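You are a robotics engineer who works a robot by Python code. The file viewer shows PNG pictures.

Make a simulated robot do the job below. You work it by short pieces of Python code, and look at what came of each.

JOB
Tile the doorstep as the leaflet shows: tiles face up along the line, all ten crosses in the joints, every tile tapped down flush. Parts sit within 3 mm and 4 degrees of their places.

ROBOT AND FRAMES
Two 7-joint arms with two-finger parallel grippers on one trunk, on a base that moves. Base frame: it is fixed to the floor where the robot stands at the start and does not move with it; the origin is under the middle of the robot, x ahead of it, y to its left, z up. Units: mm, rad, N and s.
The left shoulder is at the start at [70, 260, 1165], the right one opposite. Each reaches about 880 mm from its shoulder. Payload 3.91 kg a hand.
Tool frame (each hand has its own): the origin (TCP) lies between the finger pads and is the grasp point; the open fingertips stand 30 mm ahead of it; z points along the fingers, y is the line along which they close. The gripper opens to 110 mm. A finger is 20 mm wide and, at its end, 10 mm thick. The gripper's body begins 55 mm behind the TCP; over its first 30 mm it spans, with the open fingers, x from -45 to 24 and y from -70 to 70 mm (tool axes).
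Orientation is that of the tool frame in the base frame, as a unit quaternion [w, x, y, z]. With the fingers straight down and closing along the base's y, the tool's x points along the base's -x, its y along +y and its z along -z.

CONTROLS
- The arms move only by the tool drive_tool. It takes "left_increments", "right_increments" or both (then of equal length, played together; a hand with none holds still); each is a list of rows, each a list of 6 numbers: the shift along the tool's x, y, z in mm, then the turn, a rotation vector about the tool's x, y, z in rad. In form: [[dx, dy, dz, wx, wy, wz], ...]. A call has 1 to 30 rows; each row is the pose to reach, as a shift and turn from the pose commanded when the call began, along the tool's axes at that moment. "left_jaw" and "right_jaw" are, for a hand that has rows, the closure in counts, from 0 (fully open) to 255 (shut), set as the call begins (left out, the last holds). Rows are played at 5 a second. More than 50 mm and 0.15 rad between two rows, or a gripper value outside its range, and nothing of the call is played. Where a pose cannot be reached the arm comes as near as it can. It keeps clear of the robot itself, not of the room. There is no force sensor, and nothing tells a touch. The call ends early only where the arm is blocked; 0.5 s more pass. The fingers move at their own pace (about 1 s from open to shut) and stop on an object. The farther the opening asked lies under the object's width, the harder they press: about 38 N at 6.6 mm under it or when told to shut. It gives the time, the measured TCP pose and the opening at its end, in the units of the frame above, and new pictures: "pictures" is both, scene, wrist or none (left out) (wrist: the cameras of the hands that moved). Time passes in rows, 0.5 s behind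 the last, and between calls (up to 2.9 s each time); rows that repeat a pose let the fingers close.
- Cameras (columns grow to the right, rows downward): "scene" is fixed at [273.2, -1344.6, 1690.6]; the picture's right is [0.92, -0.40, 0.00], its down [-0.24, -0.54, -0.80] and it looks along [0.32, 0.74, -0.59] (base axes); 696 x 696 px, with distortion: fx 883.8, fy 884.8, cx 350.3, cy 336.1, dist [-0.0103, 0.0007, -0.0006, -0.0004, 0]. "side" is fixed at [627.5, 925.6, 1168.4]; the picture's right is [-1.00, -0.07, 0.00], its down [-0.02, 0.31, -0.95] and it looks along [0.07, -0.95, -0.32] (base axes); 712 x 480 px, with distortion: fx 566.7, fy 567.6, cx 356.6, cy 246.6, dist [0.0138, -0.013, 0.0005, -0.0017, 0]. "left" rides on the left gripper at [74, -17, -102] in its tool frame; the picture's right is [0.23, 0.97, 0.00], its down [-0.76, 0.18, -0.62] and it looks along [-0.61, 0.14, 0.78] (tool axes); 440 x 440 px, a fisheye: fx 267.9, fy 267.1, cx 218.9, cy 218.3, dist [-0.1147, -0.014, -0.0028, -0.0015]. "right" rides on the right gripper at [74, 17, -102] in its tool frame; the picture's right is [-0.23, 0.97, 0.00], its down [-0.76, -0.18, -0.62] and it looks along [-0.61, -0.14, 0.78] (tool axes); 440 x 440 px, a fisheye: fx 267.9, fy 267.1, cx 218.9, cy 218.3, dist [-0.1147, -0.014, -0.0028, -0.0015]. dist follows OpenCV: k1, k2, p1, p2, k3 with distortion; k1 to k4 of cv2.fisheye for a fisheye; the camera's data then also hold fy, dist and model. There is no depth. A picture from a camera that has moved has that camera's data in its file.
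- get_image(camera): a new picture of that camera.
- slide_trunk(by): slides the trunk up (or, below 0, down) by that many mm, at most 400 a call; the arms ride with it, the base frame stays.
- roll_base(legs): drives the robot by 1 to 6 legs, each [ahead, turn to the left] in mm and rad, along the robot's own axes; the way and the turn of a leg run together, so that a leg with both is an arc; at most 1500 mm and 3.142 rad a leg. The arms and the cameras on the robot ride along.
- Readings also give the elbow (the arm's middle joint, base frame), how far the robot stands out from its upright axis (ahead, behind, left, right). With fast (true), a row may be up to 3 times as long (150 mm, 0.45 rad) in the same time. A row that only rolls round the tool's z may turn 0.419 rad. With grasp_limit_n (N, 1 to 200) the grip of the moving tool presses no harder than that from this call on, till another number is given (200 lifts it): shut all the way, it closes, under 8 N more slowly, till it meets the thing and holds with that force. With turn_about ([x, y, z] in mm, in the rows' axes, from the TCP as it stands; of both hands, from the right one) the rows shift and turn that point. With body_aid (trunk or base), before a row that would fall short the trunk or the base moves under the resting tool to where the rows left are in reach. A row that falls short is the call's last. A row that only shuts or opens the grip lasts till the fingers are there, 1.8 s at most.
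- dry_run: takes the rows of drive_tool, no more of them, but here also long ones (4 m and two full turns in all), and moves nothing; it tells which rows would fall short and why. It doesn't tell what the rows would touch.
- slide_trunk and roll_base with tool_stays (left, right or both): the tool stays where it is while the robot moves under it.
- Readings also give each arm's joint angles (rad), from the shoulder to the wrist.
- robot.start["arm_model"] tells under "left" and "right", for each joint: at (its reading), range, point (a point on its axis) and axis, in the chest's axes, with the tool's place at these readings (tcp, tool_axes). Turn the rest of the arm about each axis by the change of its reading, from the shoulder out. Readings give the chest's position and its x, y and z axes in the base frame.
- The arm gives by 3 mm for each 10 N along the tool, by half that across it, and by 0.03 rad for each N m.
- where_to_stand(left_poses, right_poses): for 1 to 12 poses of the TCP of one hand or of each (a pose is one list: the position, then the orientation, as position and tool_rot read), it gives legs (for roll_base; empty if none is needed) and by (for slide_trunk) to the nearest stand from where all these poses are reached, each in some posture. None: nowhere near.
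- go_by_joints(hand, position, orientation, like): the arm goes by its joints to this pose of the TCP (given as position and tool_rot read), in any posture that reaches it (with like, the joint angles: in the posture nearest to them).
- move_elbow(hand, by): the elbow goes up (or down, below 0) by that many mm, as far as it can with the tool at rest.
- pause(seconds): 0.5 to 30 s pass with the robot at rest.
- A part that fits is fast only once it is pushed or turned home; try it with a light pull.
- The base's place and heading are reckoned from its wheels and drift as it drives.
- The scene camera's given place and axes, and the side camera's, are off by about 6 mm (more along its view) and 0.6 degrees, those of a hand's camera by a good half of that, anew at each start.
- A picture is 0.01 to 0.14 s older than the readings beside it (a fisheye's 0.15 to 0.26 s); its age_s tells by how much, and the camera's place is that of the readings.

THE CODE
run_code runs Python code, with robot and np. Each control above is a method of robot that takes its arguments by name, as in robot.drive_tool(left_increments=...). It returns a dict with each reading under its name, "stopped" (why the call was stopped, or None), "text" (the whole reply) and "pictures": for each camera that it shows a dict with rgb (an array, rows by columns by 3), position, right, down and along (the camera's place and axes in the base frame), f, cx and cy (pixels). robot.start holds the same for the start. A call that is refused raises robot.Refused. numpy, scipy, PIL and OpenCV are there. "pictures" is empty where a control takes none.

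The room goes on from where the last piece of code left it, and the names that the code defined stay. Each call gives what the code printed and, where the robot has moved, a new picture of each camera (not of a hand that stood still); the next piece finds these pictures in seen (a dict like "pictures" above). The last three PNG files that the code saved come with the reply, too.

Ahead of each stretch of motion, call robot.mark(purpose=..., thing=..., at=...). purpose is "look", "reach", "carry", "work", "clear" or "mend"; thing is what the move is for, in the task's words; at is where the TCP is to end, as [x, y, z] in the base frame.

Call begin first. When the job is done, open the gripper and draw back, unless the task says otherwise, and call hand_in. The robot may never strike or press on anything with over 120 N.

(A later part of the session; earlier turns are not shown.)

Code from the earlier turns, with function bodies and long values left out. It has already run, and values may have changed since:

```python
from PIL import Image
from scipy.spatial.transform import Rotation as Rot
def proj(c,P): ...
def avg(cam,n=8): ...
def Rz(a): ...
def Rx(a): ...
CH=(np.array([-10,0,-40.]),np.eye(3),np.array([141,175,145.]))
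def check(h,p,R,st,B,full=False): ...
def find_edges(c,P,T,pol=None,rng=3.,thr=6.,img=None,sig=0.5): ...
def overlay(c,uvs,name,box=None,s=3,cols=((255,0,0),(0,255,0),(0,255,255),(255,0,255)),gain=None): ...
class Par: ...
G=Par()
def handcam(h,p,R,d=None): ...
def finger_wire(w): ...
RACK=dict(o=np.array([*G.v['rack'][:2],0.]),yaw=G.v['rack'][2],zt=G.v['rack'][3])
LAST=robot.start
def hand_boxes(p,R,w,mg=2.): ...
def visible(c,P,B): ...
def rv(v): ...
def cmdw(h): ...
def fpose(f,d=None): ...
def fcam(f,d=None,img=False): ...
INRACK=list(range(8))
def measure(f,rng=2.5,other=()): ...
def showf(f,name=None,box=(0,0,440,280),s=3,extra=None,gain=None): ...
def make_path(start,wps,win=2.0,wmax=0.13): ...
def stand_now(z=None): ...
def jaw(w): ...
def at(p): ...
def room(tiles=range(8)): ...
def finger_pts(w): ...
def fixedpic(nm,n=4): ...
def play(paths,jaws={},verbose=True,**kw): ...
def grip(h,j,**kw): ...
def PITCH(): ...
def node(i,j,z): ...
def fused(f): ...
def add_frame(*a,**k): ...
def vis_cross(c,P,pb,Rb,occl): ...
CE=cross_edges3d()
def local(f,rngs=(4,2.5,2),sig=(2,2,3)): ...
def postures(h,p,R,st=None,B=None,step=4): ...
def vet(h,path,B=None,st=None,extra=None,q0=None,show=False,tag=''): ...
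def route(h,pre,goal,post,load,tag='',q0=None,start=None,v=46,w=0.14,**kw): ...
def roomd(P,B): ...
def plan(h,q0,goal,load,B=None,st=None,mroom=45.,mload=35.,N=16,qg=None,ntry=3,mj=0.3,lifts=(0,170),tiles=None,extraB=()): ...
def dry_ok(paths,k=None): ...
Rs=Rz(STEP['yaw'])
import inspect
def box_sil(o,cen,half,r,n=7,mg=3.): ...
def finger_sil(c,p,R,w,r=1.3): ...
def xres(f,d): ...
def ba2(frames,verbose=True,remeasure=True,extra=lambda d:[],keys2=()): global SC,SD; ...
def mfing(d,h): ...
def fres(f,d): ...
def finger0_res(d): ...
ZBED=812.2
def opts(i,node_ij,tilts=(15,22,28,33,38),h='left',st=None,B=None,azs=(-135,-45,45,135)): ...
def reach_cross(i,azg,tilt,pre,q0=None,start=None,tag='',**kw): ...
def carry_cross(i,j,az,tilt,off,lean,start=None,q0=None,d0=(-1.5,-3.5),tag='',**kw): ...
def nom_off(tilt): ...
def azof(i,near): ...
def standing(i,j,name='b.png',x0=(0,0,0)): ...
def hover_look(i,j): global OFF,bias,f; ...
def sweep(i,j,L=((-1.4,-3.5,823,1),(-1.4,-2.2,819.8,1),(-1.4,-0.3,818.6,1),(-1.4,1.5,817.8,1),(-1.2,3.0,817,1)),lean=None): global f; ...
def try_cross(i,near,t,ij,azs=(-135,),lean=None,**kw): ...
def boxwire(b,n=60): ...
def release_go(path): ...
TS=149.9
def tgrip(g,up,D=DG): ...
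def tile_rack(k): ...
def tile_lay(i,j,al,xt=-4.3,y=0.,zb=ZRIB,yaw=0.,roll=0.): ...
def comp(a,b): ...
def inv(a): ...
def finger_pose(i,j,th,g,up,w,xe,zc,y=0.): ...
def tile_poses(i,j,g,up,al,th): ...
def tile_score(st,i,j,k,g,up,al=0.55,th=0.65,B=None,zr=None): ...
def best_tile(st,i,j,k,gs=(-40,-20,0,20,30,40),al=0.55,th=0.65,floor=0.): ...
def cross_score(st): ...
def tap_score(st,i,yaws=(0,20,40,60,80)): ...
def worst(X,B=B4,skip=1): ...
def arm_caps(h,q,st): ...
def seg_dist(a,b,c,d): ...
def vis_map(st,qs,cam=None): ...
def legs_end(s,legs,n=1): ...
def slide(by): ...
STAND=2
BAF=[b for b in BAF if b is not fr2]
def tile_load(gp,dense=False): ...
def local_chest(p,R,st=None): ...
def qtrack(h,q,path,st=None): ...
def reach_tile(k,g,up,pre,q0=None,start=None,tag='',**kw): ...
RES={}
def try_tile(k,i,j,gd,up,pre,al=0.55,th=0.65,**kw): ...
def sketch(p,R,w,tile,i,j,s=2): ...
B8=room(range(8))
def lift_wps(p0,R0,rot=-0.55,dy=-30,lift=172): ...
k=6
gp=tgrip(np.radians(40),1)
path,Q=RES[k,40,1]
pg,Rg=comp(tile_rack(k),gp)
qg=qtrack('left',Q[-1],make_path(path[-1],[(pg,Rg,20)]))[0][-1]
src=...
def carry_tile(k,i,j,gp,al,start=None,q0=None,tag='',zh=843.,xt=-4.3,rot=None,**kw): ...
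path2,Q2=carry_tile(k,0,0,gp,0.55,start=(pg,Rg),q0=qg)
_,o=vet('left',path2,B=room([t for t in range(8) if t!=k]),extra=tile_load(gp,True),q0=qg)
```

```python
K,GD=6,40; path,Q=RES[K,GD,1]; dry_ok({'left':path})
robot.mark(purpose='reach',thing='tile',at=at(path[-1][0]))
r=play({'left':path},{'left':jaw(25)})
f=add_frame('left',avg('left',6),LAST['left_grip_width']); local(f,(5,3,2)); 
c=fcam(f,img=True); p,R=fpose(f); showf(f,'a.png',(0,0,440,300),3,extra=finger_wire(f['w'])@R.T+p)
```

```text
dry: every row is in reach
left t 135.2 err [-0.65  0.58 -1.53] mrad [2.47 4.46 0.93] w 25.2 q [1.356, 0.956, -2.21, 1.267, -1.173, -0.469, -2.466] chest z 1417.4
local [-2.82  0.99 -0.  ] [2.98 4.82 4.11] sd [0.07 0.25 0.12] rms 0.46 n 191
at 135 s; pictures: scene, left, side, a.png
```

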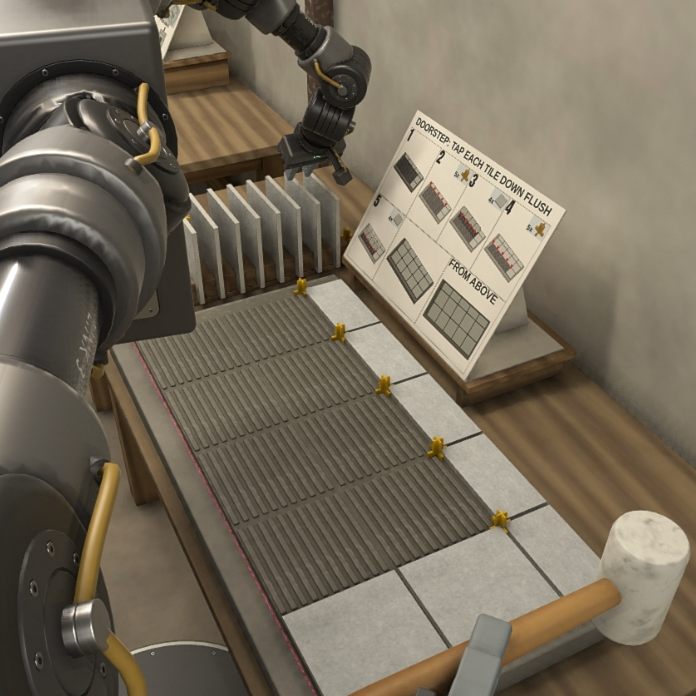

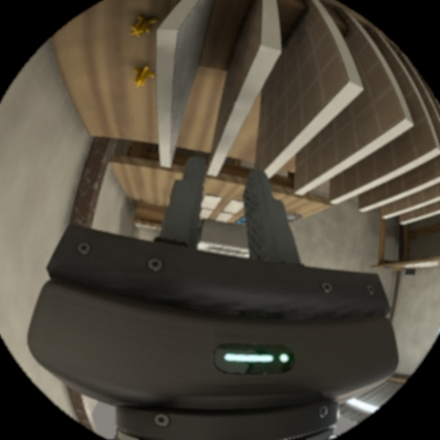

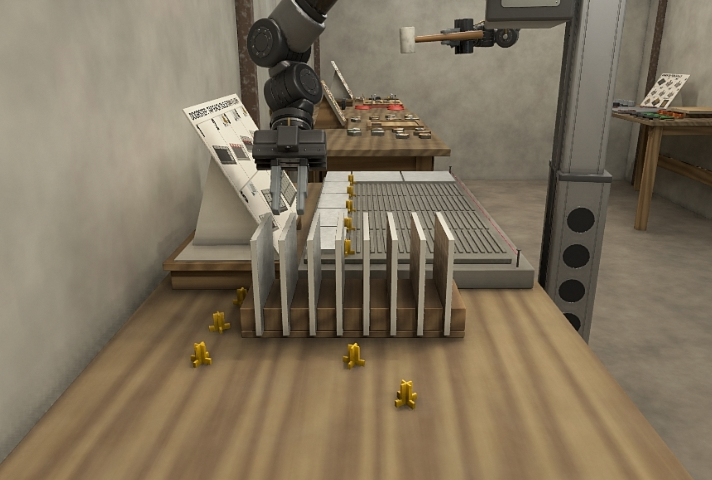

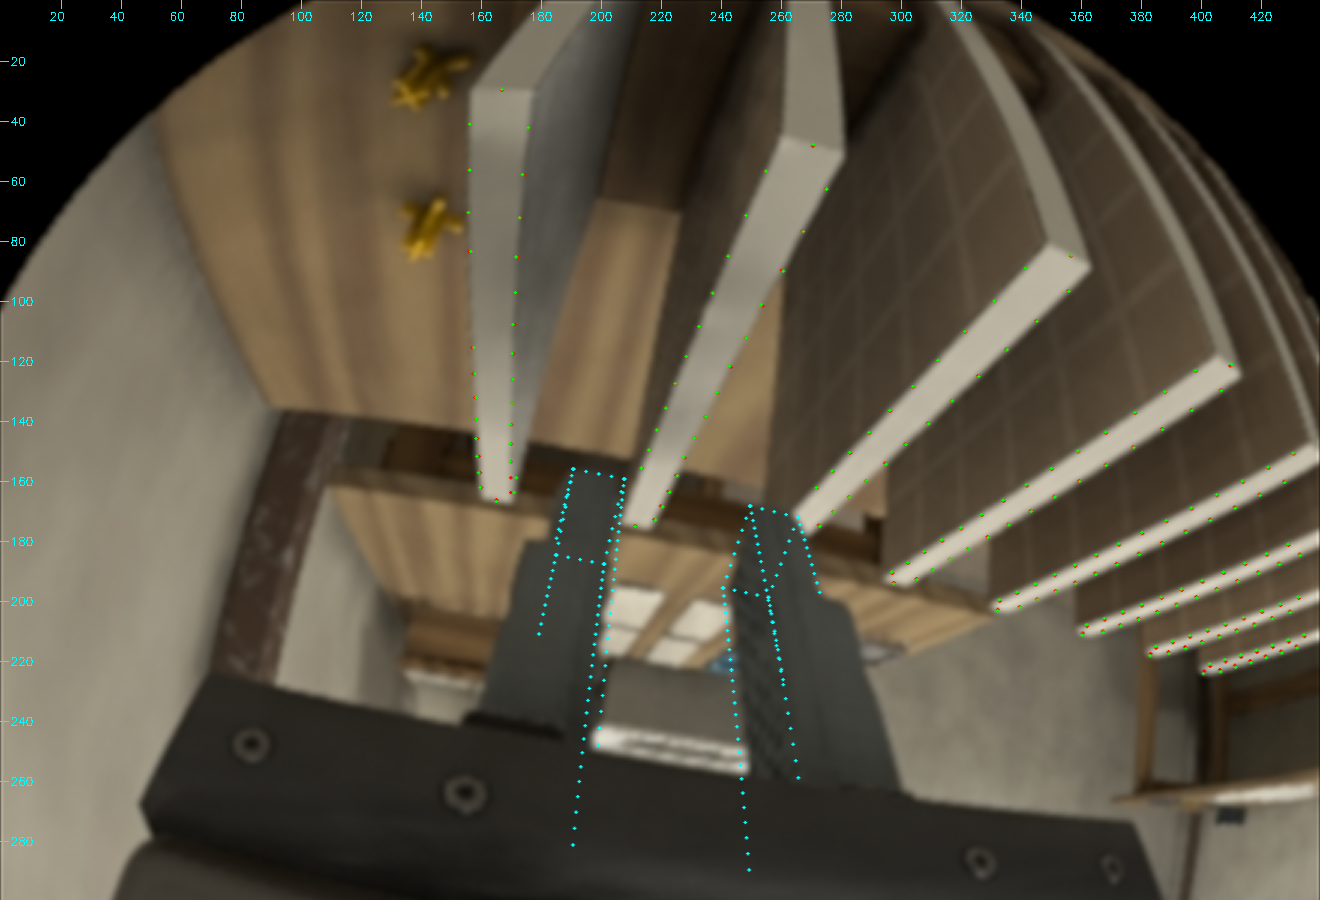

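```python
BAF.append(f); ba2(BAF,keys2=['fdep'],verbose=False); print(G.v['st2'],G.v['st2'][2]*1000,G.v['dim'],G.v['rack'],G.v['mleft'])
RACK.update(o=np.array([*G.v['rack'][:2],0.]),yaw=G.v['rack'][2],zt=G.v['rack'][3])
def uncorr(T,f,k=(1,1,1),kr=0.7):
    "pose to command so that the hand really gets to T, from the error seen in frame f"
    e=G.v[f['key']]; return T[0]-e[:3]*k,rv(-kr*e[3:])@T[1]
def pick_tile(k,gd,f):
    gp=tgrip(np.radians(gd),1); T=comp(tile_rack(k),gp); pg,Rg=uncorr(T,f,(0.9,0.7,0.5))
    path=make_path(cmdw('left'),[(pg+[0,0,36],Rg,20),(pg,Rg,22)],win=1.5); vet('left',path,extra=finger_pts(25),B=room(INRACK))
    robot.mark(purpose='reach',thing='tile',at=at(pg)); play({'left':path},verbose=False); r=grip('left',255,grasp_limit_n=200)
    f=add_frame('left',avg('left',6),8.5); local(f,(4,2.5,2)); p,R=fpose(f); g2=comp(inv(tile_rack(k)),(p,R)); print('grip',g2[0],'nominal',gp[0],'turn',Rot.from_matrix(g2[1]@gp[1].T).as_rotvec()*1000); return f,gp,g2
local(f); f,GP0,GP=pick_tile(K,GD,f); p,R=fpose(f); showf(f,'a.png',(0,0,440,300),3,extra=finger_wire(8.5)@R.T+p)
```

```text
[ 292.23 -525.62   -0.13] -125.36361036927681 [155.23 149.7   74.59   8.26   0.11] [549.42  84.27   0.07 922.05  40.03] [ 2.54 -3.02 -7.07  0.01 -0.    0.  ]
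local [-0.03  0.49 -0.6 ] [2.16 3.44 1.74] sd [0.07 0.25 0.12] rms 0.42 n 191
left 4 rows: joint margin 0.31@0, chest 155@3, arm-room 93@3, hand-room 22@3, load-room 5@2, miss 0.0 mm 0.000 rad end q [ 1.23  0.87 -2.22  1.1  -1.04 -0.43 -2.5 ] max dq 0.06
left t 137.1 err [-1.7  -0.68 -2.23] mrad [ 2.52 -3.01  1.19] w 8.7 q [1.222, 0.876, -2.211, 1.112, -1.044, -0.436, -2.496] chest z 1417.3
local [-1.51  1.27 -1.9 ] [ 2.68 -1.77  0.97] sd [0.19 0.5  0.16] rms 0.50 n 61
grip [-68.32   6.51   1.41] nominal [-69.93   7.54   0.  ] turn [ 0.25  4.24 -0.88]
at 137 s; pictures: scene, left, side, a.png
```

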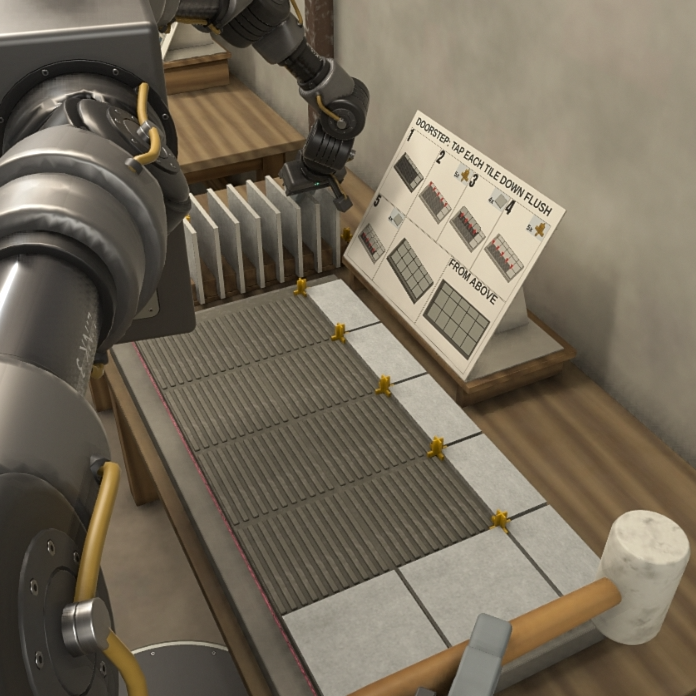

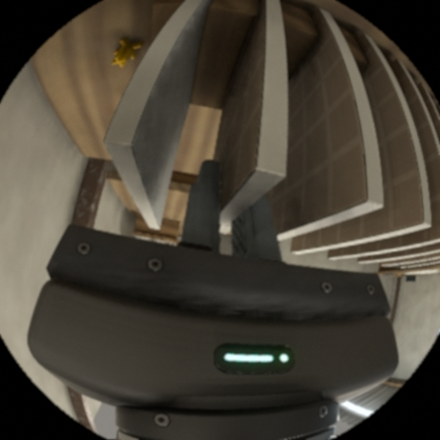

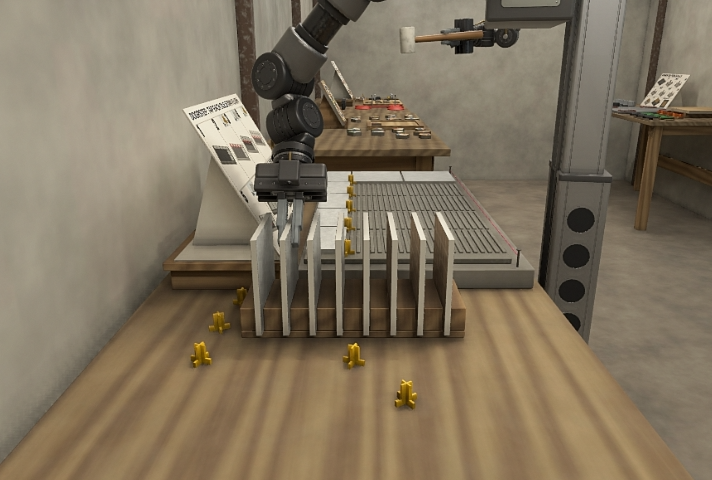

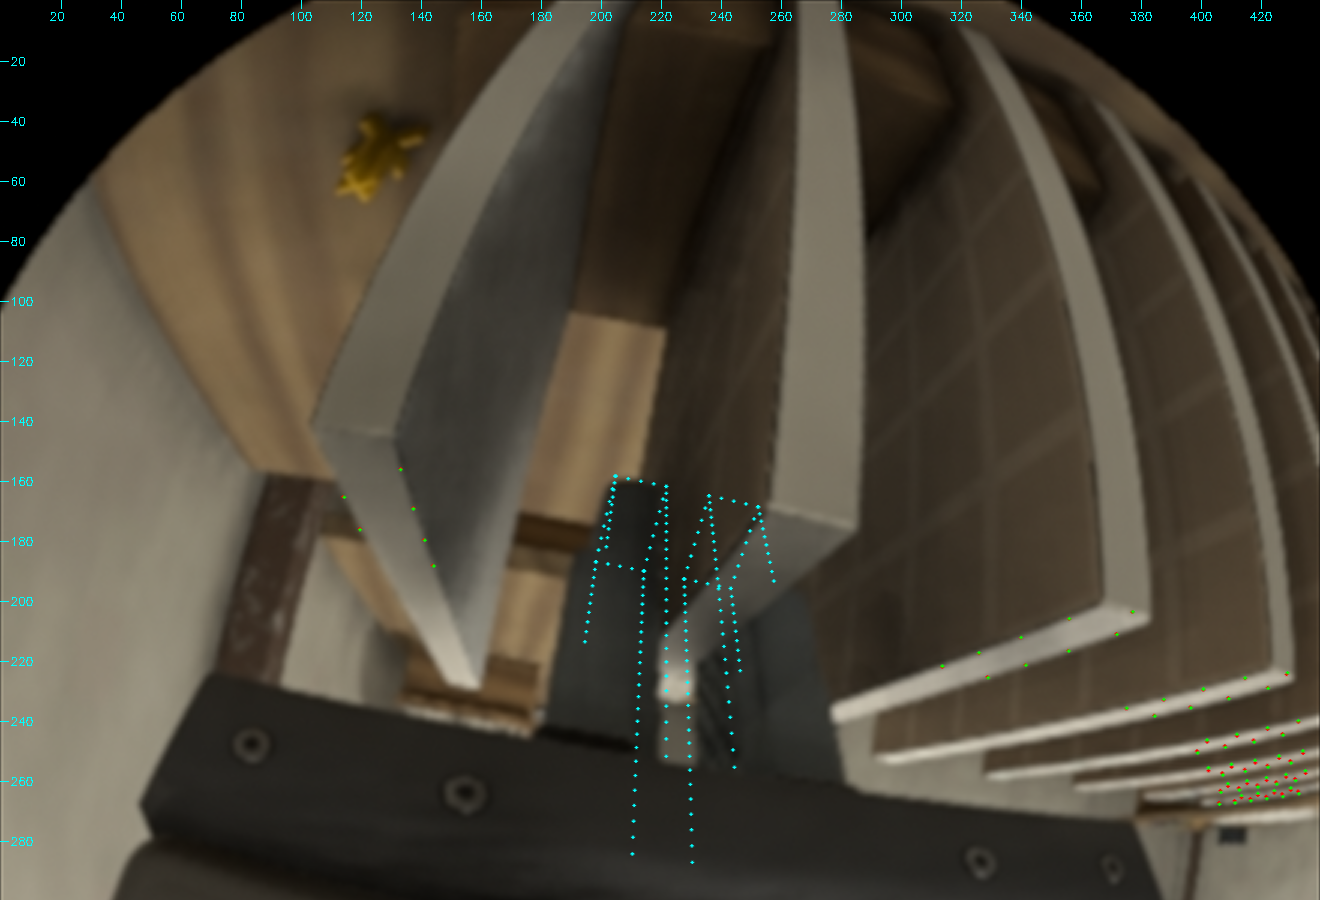

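```python
TH=8.15
def _tile_edges(step=7.,mg=5.):
    h=np.array([TS/2,TS/2,TH/2]); I=np.eye(3); P=[];T=[];N1=[];N2=[]
    for a in range(3):
        b,c=[k for k in range(3) if k!=a]
        for sb in(-1,1):
            for sc in(-1,1):
                for t in (np.linspace(-h[a]+mg,h[a]-mg,int((2*h[a]-2*mg)/step)+1) if a<2 else (-1.5,1.5)):
                    P.append(sb*h[b]*I[b]+sc*h[c]*I[c]+t*I[a]); T.append(I[a]); N1.append(sb*I[b]); N2.append(sc*I[c])
    return map(np.array,(P,T,N1,N2))
TEP,TET,TN1,TN2=_tile_edges()
def tile_box(T,mg=0.): return (T[0],T[1],np.array([TS/2,TS/2,TH/2])+mg)
def tile_meas(c,T,occl,rng=2.,thr=6.,top_only=False,minsep=2.5):
    o=(c['position']-T[0])@T[1]; D=o-TEP; v1=(D*TN1).sum(1)>0; v2=(D*TN2).sum(1)>0; P=TEP@T[1].T+T[0]; ok=(v1|v2)&visible(c,P,occl)
    other=TEP*[1,1,-1]; sep=np.linalg.norm(proj(c,other@T[1].T+T[0])-proj(c,P),axis=1); tt=proj(c,P+TET@T[1].T)-proj(c,P); tt/=np.linalg.norm(tt,axis=1)[:,None]
    dd=proj(c,other@T[1].T+T[0])-proj(c,P); sep=np.abs(dd[:,0]*tt[:,1]-dd[:,1]*tt[:,0]); ok&=~((TET[:,2]==0)&v1&(sep<minsep))
    if top_only: ok&=TEP[:,2]>3
    k,uv,n,b=find_edges(c,P,TET@T[1].T,None,rng=rng,thr=thr,sig=0.6); ok&=k
    return ok,uv[ok],n[ok]
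def tile_res(c,T,m,sd): return ((proj(c,TEP[m[0]]@T[1].T+T[0])-m[1])*m[2]).sum(1)/sd if m[0].any() else np.zeros(1)
def inhand(x,gp):
    "tile pose in the tool frame; x moves it about the grip point, in the tile's axes"
    p,R=inv(gp); piv=gp[0]+18*gp[1][:,2]; Rk=rv(x[3:]); return p+R@(piv+x[:3]-Rk@piv),R@Rk
def fit_inhand(f,gp,x0=np.zeros(6),rngs=(8,5,3,2),name=None):
    c=handcam('left',np.zeros(3),np.eye(3),G.v['mleft']); c['rgb']=f['c']['rgb']; B=hand_boxes(np.zeros(3),np.eye(3),8.6,1.5)
    Q=Par(); Q.add('x',np.zeros(6),[3,3,.7,.02,.03,.05]); Q.v['x']=np.array(x0,float)
    for rg in rngs:
        m=tile_meas(c,inhand(Q.v['x'],gp),B,rg,4.); Q.solve(lambda d:[tile_res(c,inhand(d['x'],gp),m,0.5)])
    x=Q.v['x']; print('in hand',x[:3],x[3:]*1000,'sd',Q.sd['x'][:3],Q.sd['x'][3:]*1000,'rms %.2f n %d'%(Q.rms,m[0].sum())); T=inhand(x,gp)
    if name: overlay(c,[proj(c,TEP[m[0]]@T[1].T+T[0]),m[1]],name,(150,0,330,260),4,gain=1)
    return x
fgrip=f; XH=fit_inhand(f,GP0,name='a.png')
```

```text
in hand [-1.32  1.65 -0.23] [-2.4   7.01 10.61] sd [0.5  0.44 0.15] [1.69 2.43 5.85] rms 0.31 n 50
at 137 s; pictures: a.png
```

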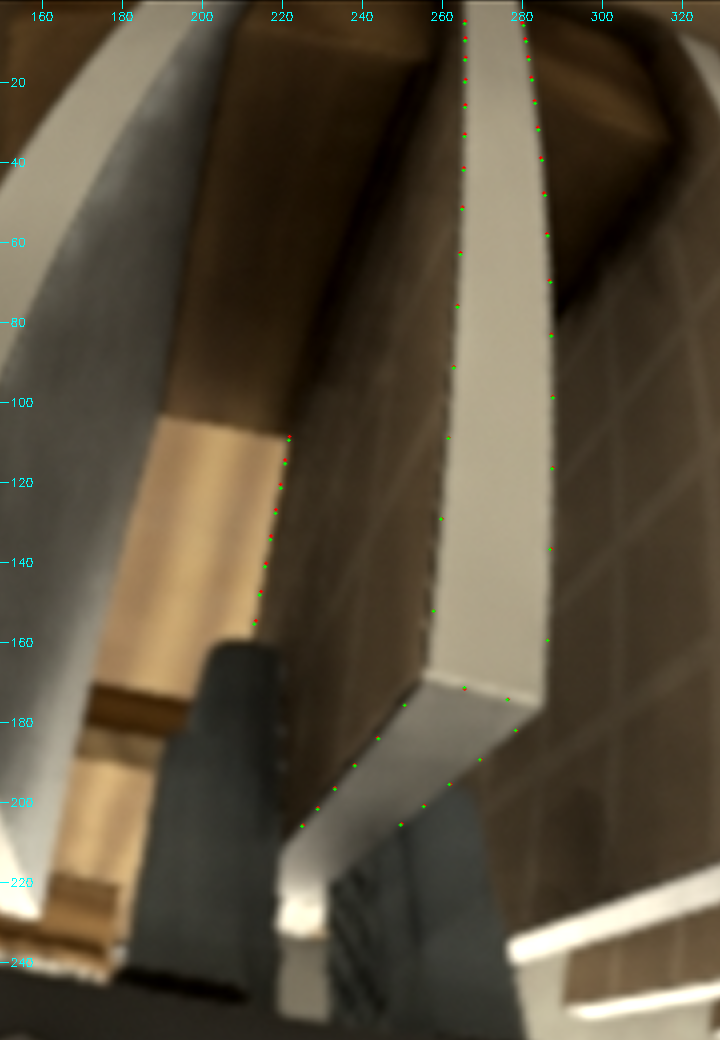

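```python
def lift_tile(k,gd):
    p0,R0=cmdw('left'); tiles=[t for t in INRACK if t!=k]; path=make_path((p0,R0),lift_wps(p0,R0,-0.75*max(0,np.radians(gd))))
    vet('left',path,B=room(tiles),extra=tile_load(GP0,True)); dry_ok({'left':path}); robot.mark(purpose='carry',thing='tile',at=at(path[-1][0])); r=play({'left':path}); INRACK.remove(k)
    return add_frame('left',avg('left',4),8.5)
print(type(INRACK)); f=lift_tile(K,GD); XH=fit_inhand(f,GP0,XH,name='a.png')
```

```text
<class 'list'>
left 9 rows: joint margin 0.09@8, chest 156@0, arm-room 95@0, hand-room 25@0, load-room -17@1, miss 0.0 mm 0.000 rad end q [ 1.77  1.28 -2.03  1.47 -1.37 -0.08 -2.76] max dq 0.10
dry: every row is in reach
left t 139.6 err [-0.95 -1.34  0.19] mrad [ 5.62  5.29 -0.96] w 8.7 q [1.754, 1.288, -1.993, 1.485, -1.395, -0.093, -2.752] chest z 1418.8
in hand [-1.48  1.09 -0.38] [3.22 4.44 7.04] sd [0.39 0.43 0.16] [1.65 1.41 3.76] rms 0.52 n 64
at 140 s; pictures: scene, left, side, a.png
```

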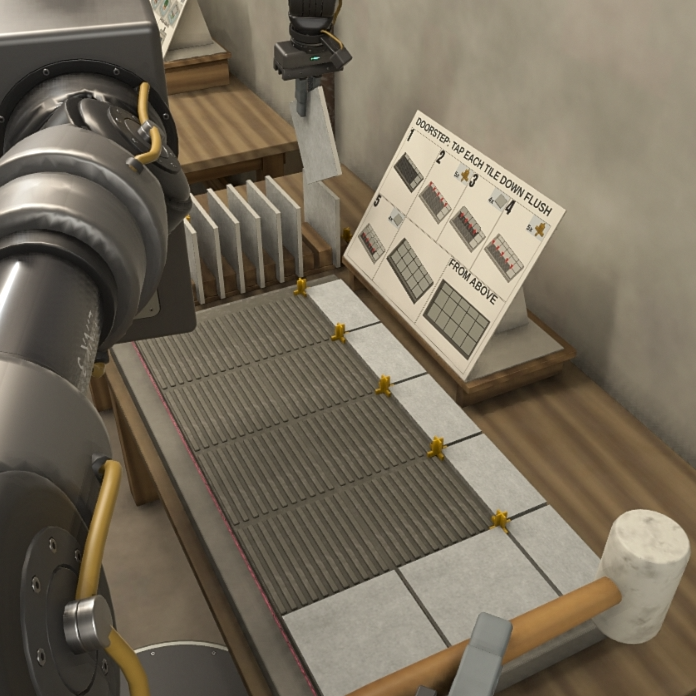

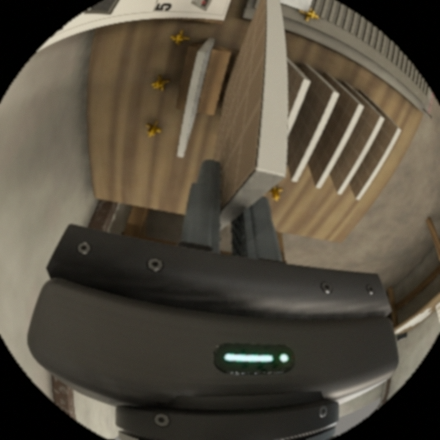

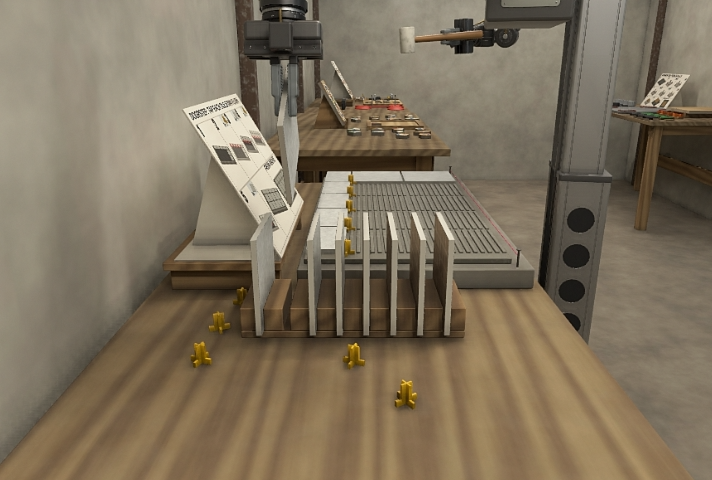

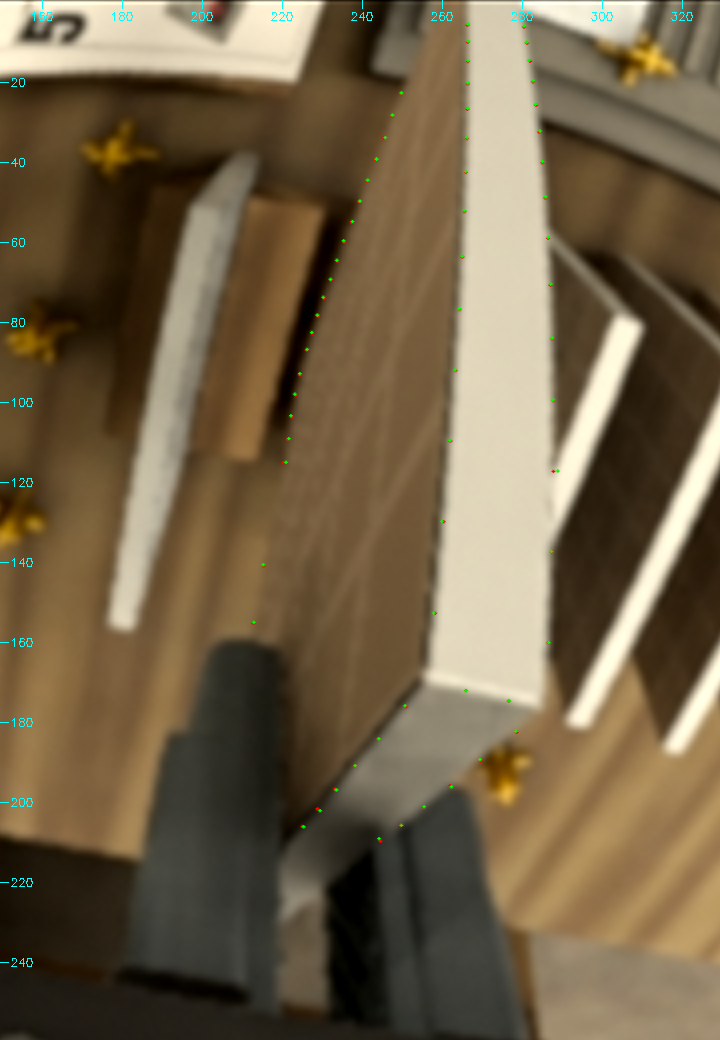

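```python
def carry2(i,j,gp,al,zh=847.,xt=-4.6,**kw):
    ph,Rh=comp(tile_lay(i,j,al,xt=xt,zb=zh),gp); xf=lambda p,R:(3*np.maximum(0,np.abs(R[:,2,:]@gp[1][1])-0.48))[:,None]
    path,Q=route('left',[],(ph+[0,0,40],Rh),[(ph,Rh,20)],tile_load(gp),xfeat=xf,**kw)
    print('twist share %.2f, tile-room %.0f'%(max(abs(R[2]@gp[1][1]) for p,R in path),min(roomd(tile_load(gp,True)@R.T+p,room(INRACK)).min() for p,R in path))); return path,Q
AL=0.55; XH0=np.array([-1.5,1.1,-0.3,0,0.004,0.003]); GP=inv(inhand(XH0,GP0))
path,Q=carry2(0,0,GP,AL,mload=42.); dry_ok({'left':path})
print(min(roomd(tile_load(GP,True)@R.T+p,room(INRACK)).min() for p,R in path[:-3]))
```

```text
cost 0.82 left 29 rows: joint margin 0.09@0, chest 45@28, arm-room 130@28, hand-room 72@28, load-room 23@1, miss 0.0 mm 0.000 rad end q [-0.04  0.18 -1.27  1.72  0.67 -0.39 -1.16] max dq 0.18
twist share 0.53, tile-room 19
dry: every row is in reach
19.244359467352876
at 140 s; pictures: scene, side
```

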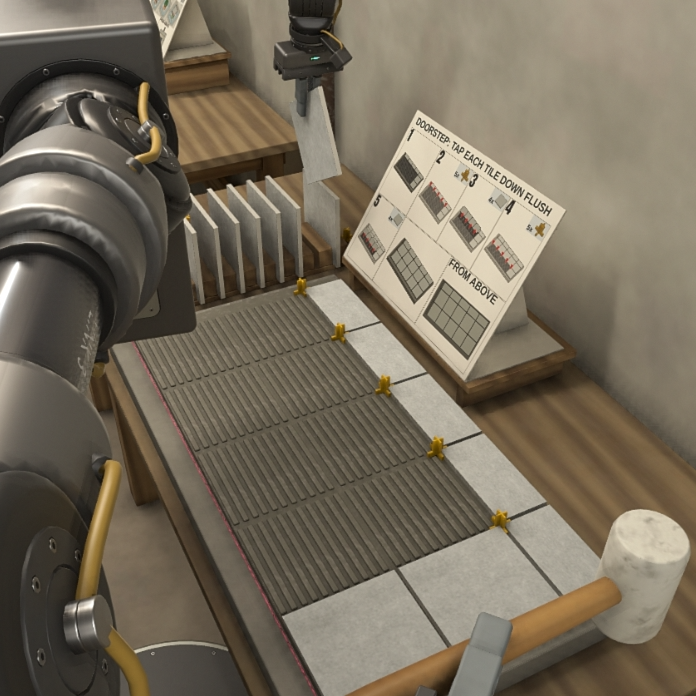

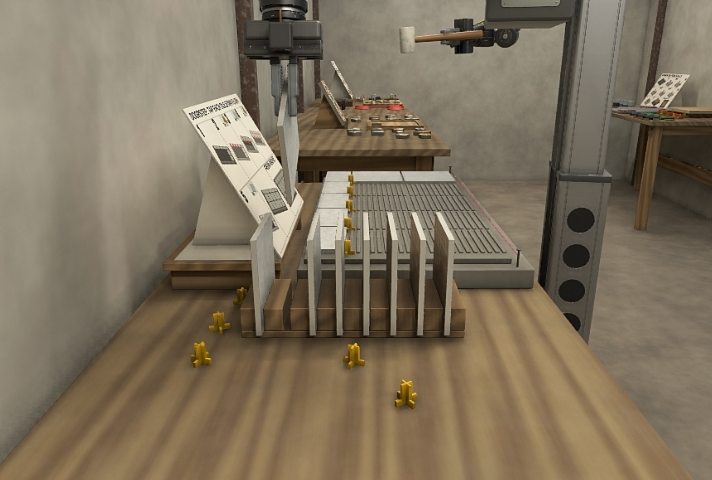

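```python
PLACED=[(0,j) for j in range(5)]
def cross_boxes(): return [(node(i,j,825.5),Rs,np.array([8,8,13.5])) for i,j in PLACED]
def clr_crosses(path,load): return np.array([roomd(load@R.T+p,cross_boxes()).min() for p,R in path])
TCD=np.array([[x,y,z] for x in np.linspace(-75,75,21) for y in np.linspace(-75,75,21) for z in(-4,)])
cc=clr_crosses(path,(TCD-GP[0])@GP[1]); print(cc.round()); assert cc[:-3].min()>20
robot.mark(purpose='carry',thing='tile',at=at(path[-1][0])); r=play({'left':path})
f=add_frame('left',avg('left',6),8.5); XH=fit_inhand(f,GP0,XH,name='a.png')
```

```text
[168. 137.  93.  48.  26.  57.  45.  55.  77.  62.  73.  88.  69.  69.  82.  86.  72.  67.  66.  67.  68.  68.  66.  61.  55.  44.  28.  13.   8.]
left t 146.1 err [-0.21 -0.78 -1.33] mrad [-1.05  3.61 -3.38] w 8.7 q [-0.021, 0.188, -1.293, 1.716, 0.684, -0.393, -1.14] chest z 1417.8
in hand [-1.75  0.8  -0.21] [1.99 1.28 1.15] sd [0.41 0.43 0.16] [1.5  1.29 3.63] rms 0.40 n 65
at 146 s; pictures: scene, left, side, a.png
```

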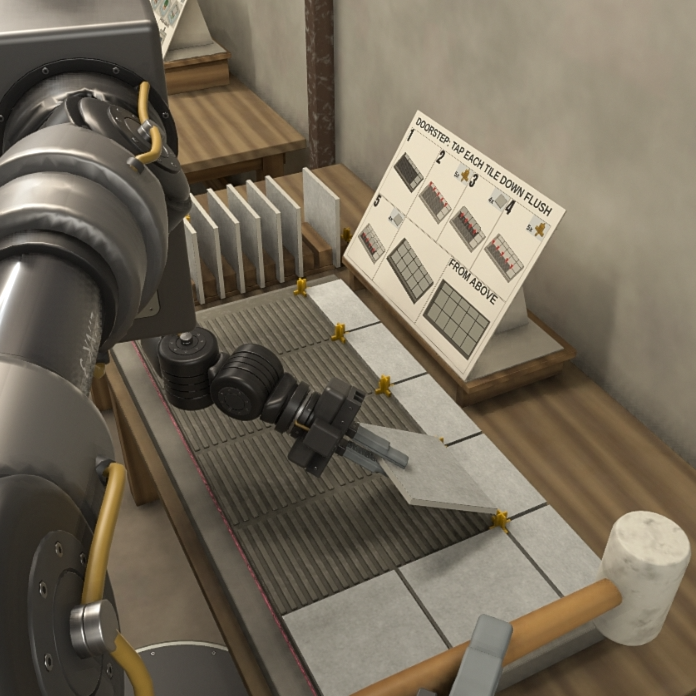

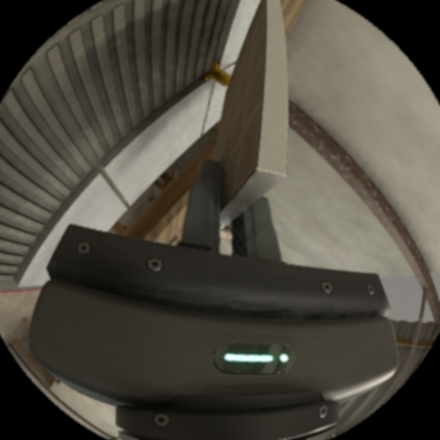

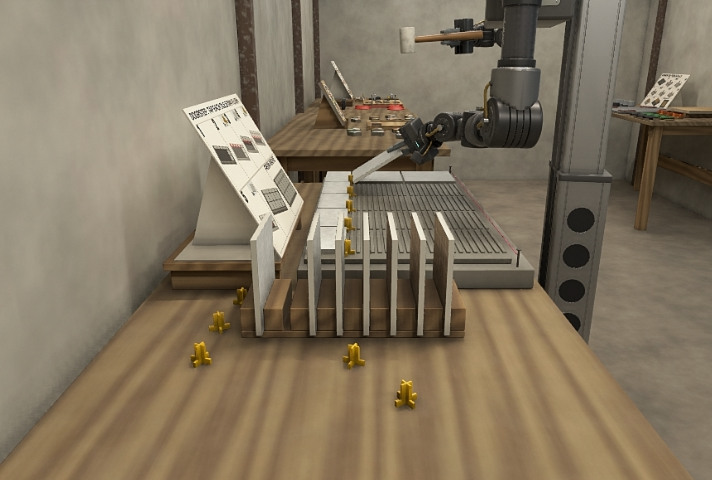

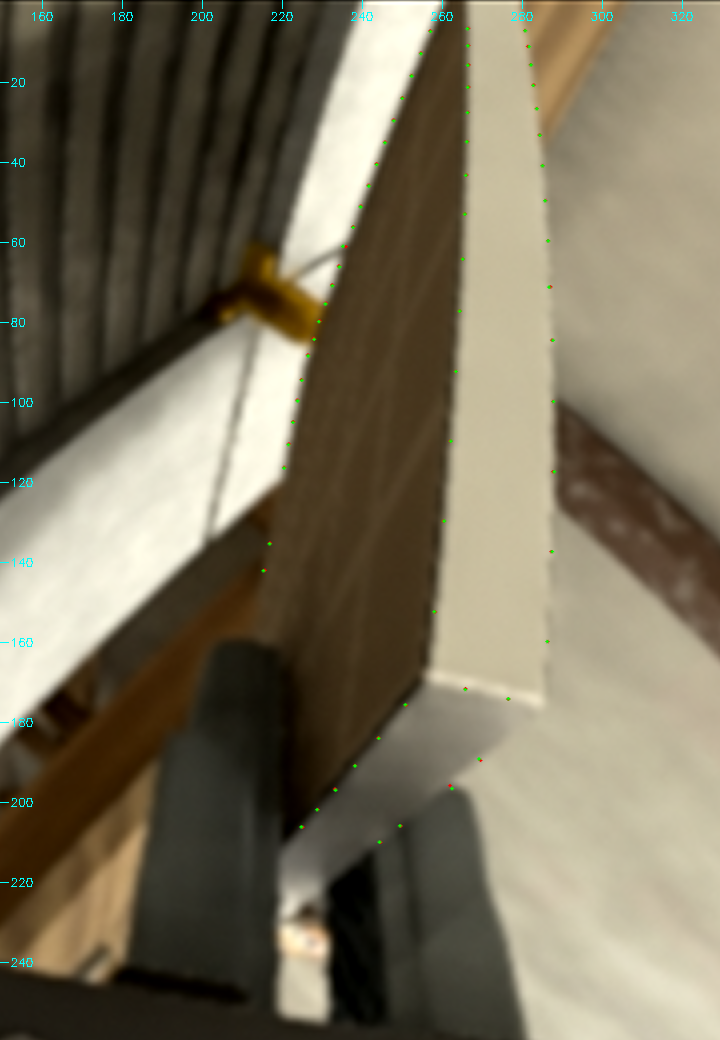

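```python
def tile_report(T,i,j,pr=True):
    C=np.array([[TS/2,s*TS/2,z*TH/2] for z in(1,-1) for s in(-1,1)])@T[1].T+T[0]; C=(C-node(i,j,0))@Rs; a=Rs.T@T[1]
    o=dict(xt=C[:2,0],y=(C[:,1].mean()-PITCH()/2),zb=C[2:,2],yaw=np.arctan2(-a[0,1],a[1,1]),roll=np.arcsin(a[2,1]),al=-np.arcsin(a[2,0]))
    if pr: print('far top edge x (right,left)',o['xt'],'y %.2f'%o['y'],'far bottom z',o['zb'],'yaw %.1f roll %.1f mrad, tilt %.1f deg'%(o['yaw']*1000,o['roll']*1000,np.degrees(o['al'])))
    return o
def arm_boxes(h='left'):
    out=[]
    for a,b,r in arm_caps(h,np.array(LAST[h+'_joint angles']),stand_now()):
        d=b-a; L=np.linalg.norm(d); x=d/L; y=np.cross(x,[.1,.2,1]); y/=np.linalg.norm(y); out.append(((a+b)/2,np.c_[x,y,np.cross(x,y)],np.array([L/2+(r*0.6 if L>100 else 0),r*.9,r*.9])))
    return out
def chest_box(): st=stand_now(); return (np.array([st[0],st[1],st[3]])+Rz(st[2])@CH[0],Rz(st[2]),CH[2]+10)
def rack_boxes(): return [tile_box(tile_rack(k),2.) for k in INRACK]
def tile_overlay(c,T,m,hw,hh,s):
    u,v=proj(c,T[0])[0].round(); return overlay(c,[proj(c,TEP[m[0]]@T[1].T+T[0]),m[1]],None,(u-hw,v-hh,u+hw,v+hh),s,gain=1)
def locate_tile(f,i,j,x0,sig=(2,2,3),n=4):
    key='f_in'; G.add(key,XH0,[.7,.7,.3,.004,.004,.005]); G.v[key]=np.array(x0,float); m_,s_=G.pri[f['key']]; G.pri[f['key']]=(m_,np.array([*sig,.004,.004,.004]))
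    cs={nm:fixedpic(nm,n) for nm in('scene','side')}; ch=handcam('left',np.zeros(3),np.eye(3),G.v['mleft']); ch['rgb']=f['c']['rgb']; W=lambda d:comp(fpose(f,d),inhand(d[key],GP0))
    for rg in(3,2,1.5):
        T=W(G.v); f['occl']=[tile_box(T,3.)]+cross_boxes(); measure(f,rg+0.5); B=hand_boxes(*fpose(f),8.6,2.)+cross_boxes()+arm_boxes()[1:4]+[chest_box()]+rack_boxes()
        ms={nm:tile_meas(c,T,B,rg*(1 if nm=='scene' else .7),6.) for nm,c in cs.items()}; mh=tile_meas(ch,inhand(G.v[key],GP0),hand_boxes(np.zeros(3),np.eye(3),8.6,1.5),2.,4.)
        G.solve(lambda d:fres(f,d)+[tile_res(ch,inhand(d[key],GP0),mh,0.6)]+[tile_res(cs[nm],W(d),ms[nm],0.35 if nm=='scene' else 0.4) for nm in cs],[f['key'],key])
    G.pri[f['key']]=(m_,s_); T=W(G.v); e=G.v[f['key']]; print('hand error',e[:3],e[3:]*1000,'in hand',G.v[key][:3],G.v[key][3:]*1000,'rms %.2f'%G.rms,[int(ms[nm][0].sum()) for nm in cs],f['E'][0].sum())
    Image.fromarray(np.hstack([tile_overlay(cs['scene'],T,ms['scene'],80,60,5),tile_overlay(cs['side'],T,ms['side'],40,30,10)])).save('b.png'); showf(f,'a.png',(0,0,440,300),2.5,extra=TEP[mh[0]]@T[1].T+T[0])
    return T,G.v[key].copy(),tile_report(T,i,j)
T,XH,o=locate_tile(f,0,0,XH)
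Tc=comp(cmdw('left'),GP and inv(GP)); tile_report(Tc,0,0)
```

```text
hand error [-2.3 -2.3 -1.3] [ 2.32  8.72 -8.08] in hand [-1.4   0.59  0.04] [-0.67  0.74  3.86] rms 0.75 [88, 75] 136
far top edge x (right,left) [-7.74 -6.69] y -3.31 far bottom z [844.98 845.39] yaw -7.0 roll 2.8 mrad, tilt 31.8 deg
far top edge x (right,left) [-4.56 -4.56] y 0.00 far bottom z [846.94 846.94] yaw -0.0 roll 0.0 mrad, tilt 31.5 deg
at 146 s; pictures: b.png, a.png
```

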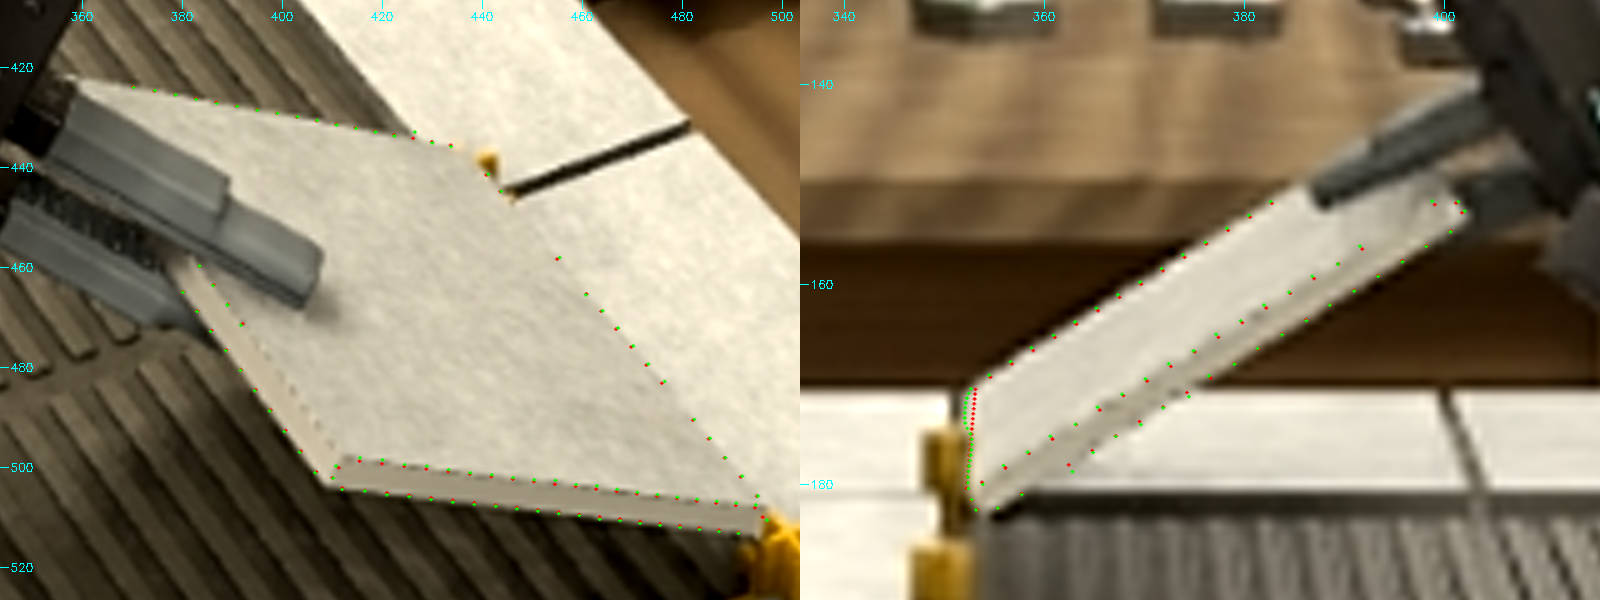

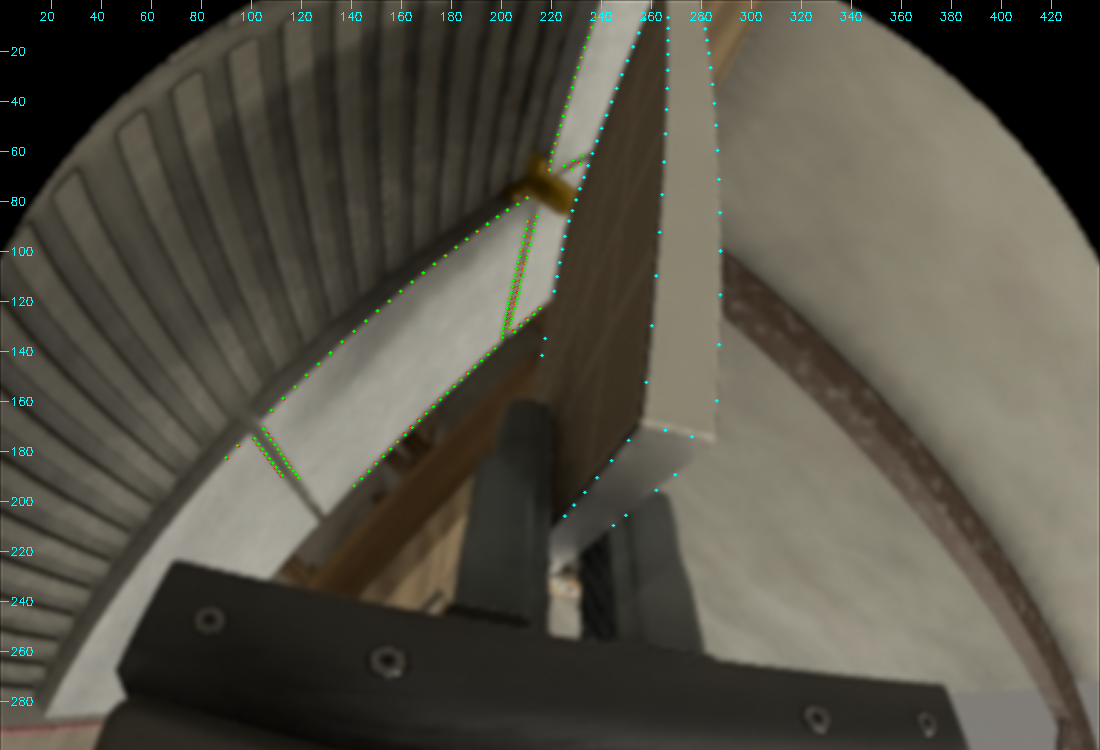

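```python
def fit_world(T0,cams,B,rngs=(2,1.5),sd=(5,5,5,.05,.05,.05),sds={'scene':.35,'side':.4},top_only=False,thr=6.):
    Q=Par(); Q.add('x',np.zeros(6),sd); W=lambda d:(T0[0]+Rs@d['x'][:3],rv(Rs@d['x'][3:])@T0[1])
    for rg in rngs:
        ms={nm:tile_meas(c,W(Q.v),B,rg*(.7 if nm=='side' else 1),thr,top_only) for nm,c in cams.items()}; Q.solve(lambda d:[tile_res(c,W(d),ms[nm],sds.get(nm,.5)) for nm,c in cams.items()])
    return W(Q.v),ms,Q
cs={nm:fixedpic(nm,6) for nm in('scene','side')}; B=hand_boxes(*fpose(f),8.6,2.)+cross_boxes()+arm_boxes()[1:4]+[chest_box()]
T2,ms,Q=fit_world(T,cs,B); tile_report(T2,0,0); print(Q.rms,Q.sd['x'])
T3,ms,Q=fit_world(T,{'scene':cs['scene']},B,sd=(5,5,.3,.003,.003,.05)); tile_report(T3,0,0); print(Q.rms,Q.sd['x'])
ev=G.v[f['key']].copy(); local(f); tile_report(comp(fpose(f),inhand(XH,GP0)),0,0); G.v[f['key']]=ev
c=fcam(f,img=True); pb=node(0,0,ZBED); ok=vis_cross(c,CE,pb,Rs,[]); overlay(c,[proj(c,CE[ok]@Rs.T+pb),proj(c,TEP@T[1].T+T[0])],'a.png',(190,45,250,105),14,gain=1)
```

```text
far top edge x (right,left) [-7.86 -6.35] y -4.27 far bottom z [845.99 845.69] yaw -10.0 roll -2.0 mrad, tilt 31.6 deg
0.815889983516464 [0.15 0.21 0.21 0.   0.   0.  ]
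far top edge x (right,left) [-7.81 -6.07] y -4.09 far bottom z [845.65 845.42] yaw -11.5 roll -1.5 mrad, tilt 31.6 deg
0.8975618073330703 [0.2  0.28 0.3  0.   0.   0.  ]
local [-2.82 -2.8  -1.42] [ 2.67  7.98 -4.72] sd [0.31 0.48 0.27] rms 0.64 n 136
far top edge x (right,left) [-7.96 -7.42] y -3.33 far bottom z [844.93 845.39] yaw -3.7 roll 3.1 mrad, tilt 31.8 deg
at 146 s; pictures: a.png
```

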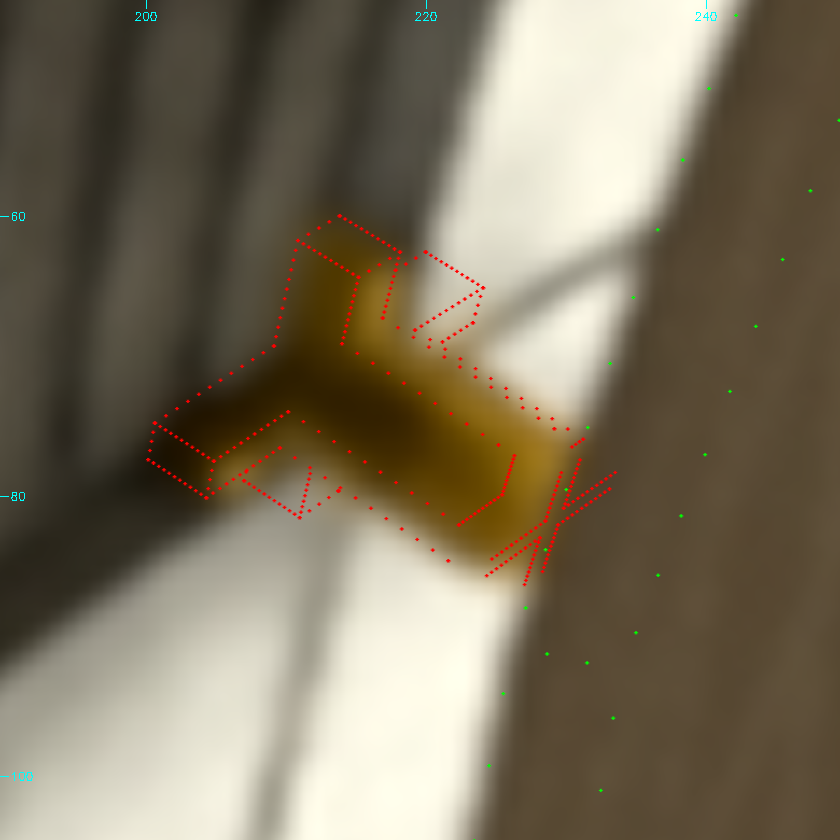

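```python
def set_bias(o,i,j):
    global TB,GP
    oc=tile_report(comp(cmdw('left'),inv(GP)),i,j,False); TB=dict(xt=np.mean(o['xt'])-oc['xt'].mean(),y=o['y']-oc['y'],zb=np.mean(o['zb'])-oc['zb'].mean(),yaw=o['yaw']-oc['yaw'],roll=o['roll']-oc['roll']); print({k:round(float(v),4) for k,v in TB.items()})
def tcmd(i,j,xt,y,zb,roll=0.,al=None,yaw=0.):
    return comp(tile_lay(i,j,AL if al is None else al,xt-TB['xt'],y-TB['y'],zb-TB['zb'],yaw-TB['yaw'],roll-TB['roll']),GP)
def tmove(i,j,L,look=True):
    global f,T,XH,o
    path=[tcmd(i,j,*l) for l in L]; robot.mark(purpose='carry',thing='tile',at=at(path[-1][0])); r=play({'left':path})
    if look:
        f=add_frame('left',avg('left',4),8.5); a,b,c_,d_=fused(f); Rs_=Rz(G.v['st%d'%STAND][2]); m=np.r_[Rs_@(a+b)/2,Rs_@(c_+d_)/2]+EB; G.add(f['key'],m,[1,1,1,.003,.003,.003]); T,XH,o=locate_tile(f,i,j,XH)
def reading_bias(f):
    a,b,c_,d_=fused(f); Rs_=Rz(G.v['st%d'%STAND][2]); return G.v[f['key']]-np.r_[Rs_@(a+b)/2,Rs_@(c_+d_)/2]
EB=0.7*reading_bias(f); print(EB)
o.update(y=-3.6,yaw=-0.008,roll=0.001,zb=np.array([845.3,845.3]),xt=np.array([-7.7,-6.5])); set_bias(o,0,0)
tmove(0,0,[(-5.3,-3.0,843,-0.025),(-4.4,-2.7,839.5,-0.05),(-4.2,-2.4,835.5,-0.068),(-4.2,-1.6,833.7,-0.07),(-4.2,0.2,833.2,-0.07),(-4.2,1.6,833,-0.07)])
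```

```text
[-1.61 -0.79 -0.47  0.    0.   -0.  ]
{'xt': -2.5392, 'y': -3.6, 'zb': -1.6361, 'yaw': -0.008, 'roll': 0.001}
left t 148.2 err [-2.25 -0.81 -3.3 ] mrad [ 1.97  6.87 -8.46] w 8.7 q [-0.014, 0.225, -1.302, 1.667, 0.661, -0.293, -1.019] chest z 1417.5
hand error [-2.91 -1.69 -2.65] [ 3.73  6.33 -8.64] in hand [-1.77  0.81 -0.07] [0.09 1.25 0.33] rms 0.66 [87, 71] 119
far top edge x (right,left) [-5.28 -4.9 ] y 2.63 far bottom z [836.92 826.71] yaw -2.5 roll -68.2 mrad, tilt 31.6 deg
at 148 s; pictures: scene, left, side, b.png, a.png
```

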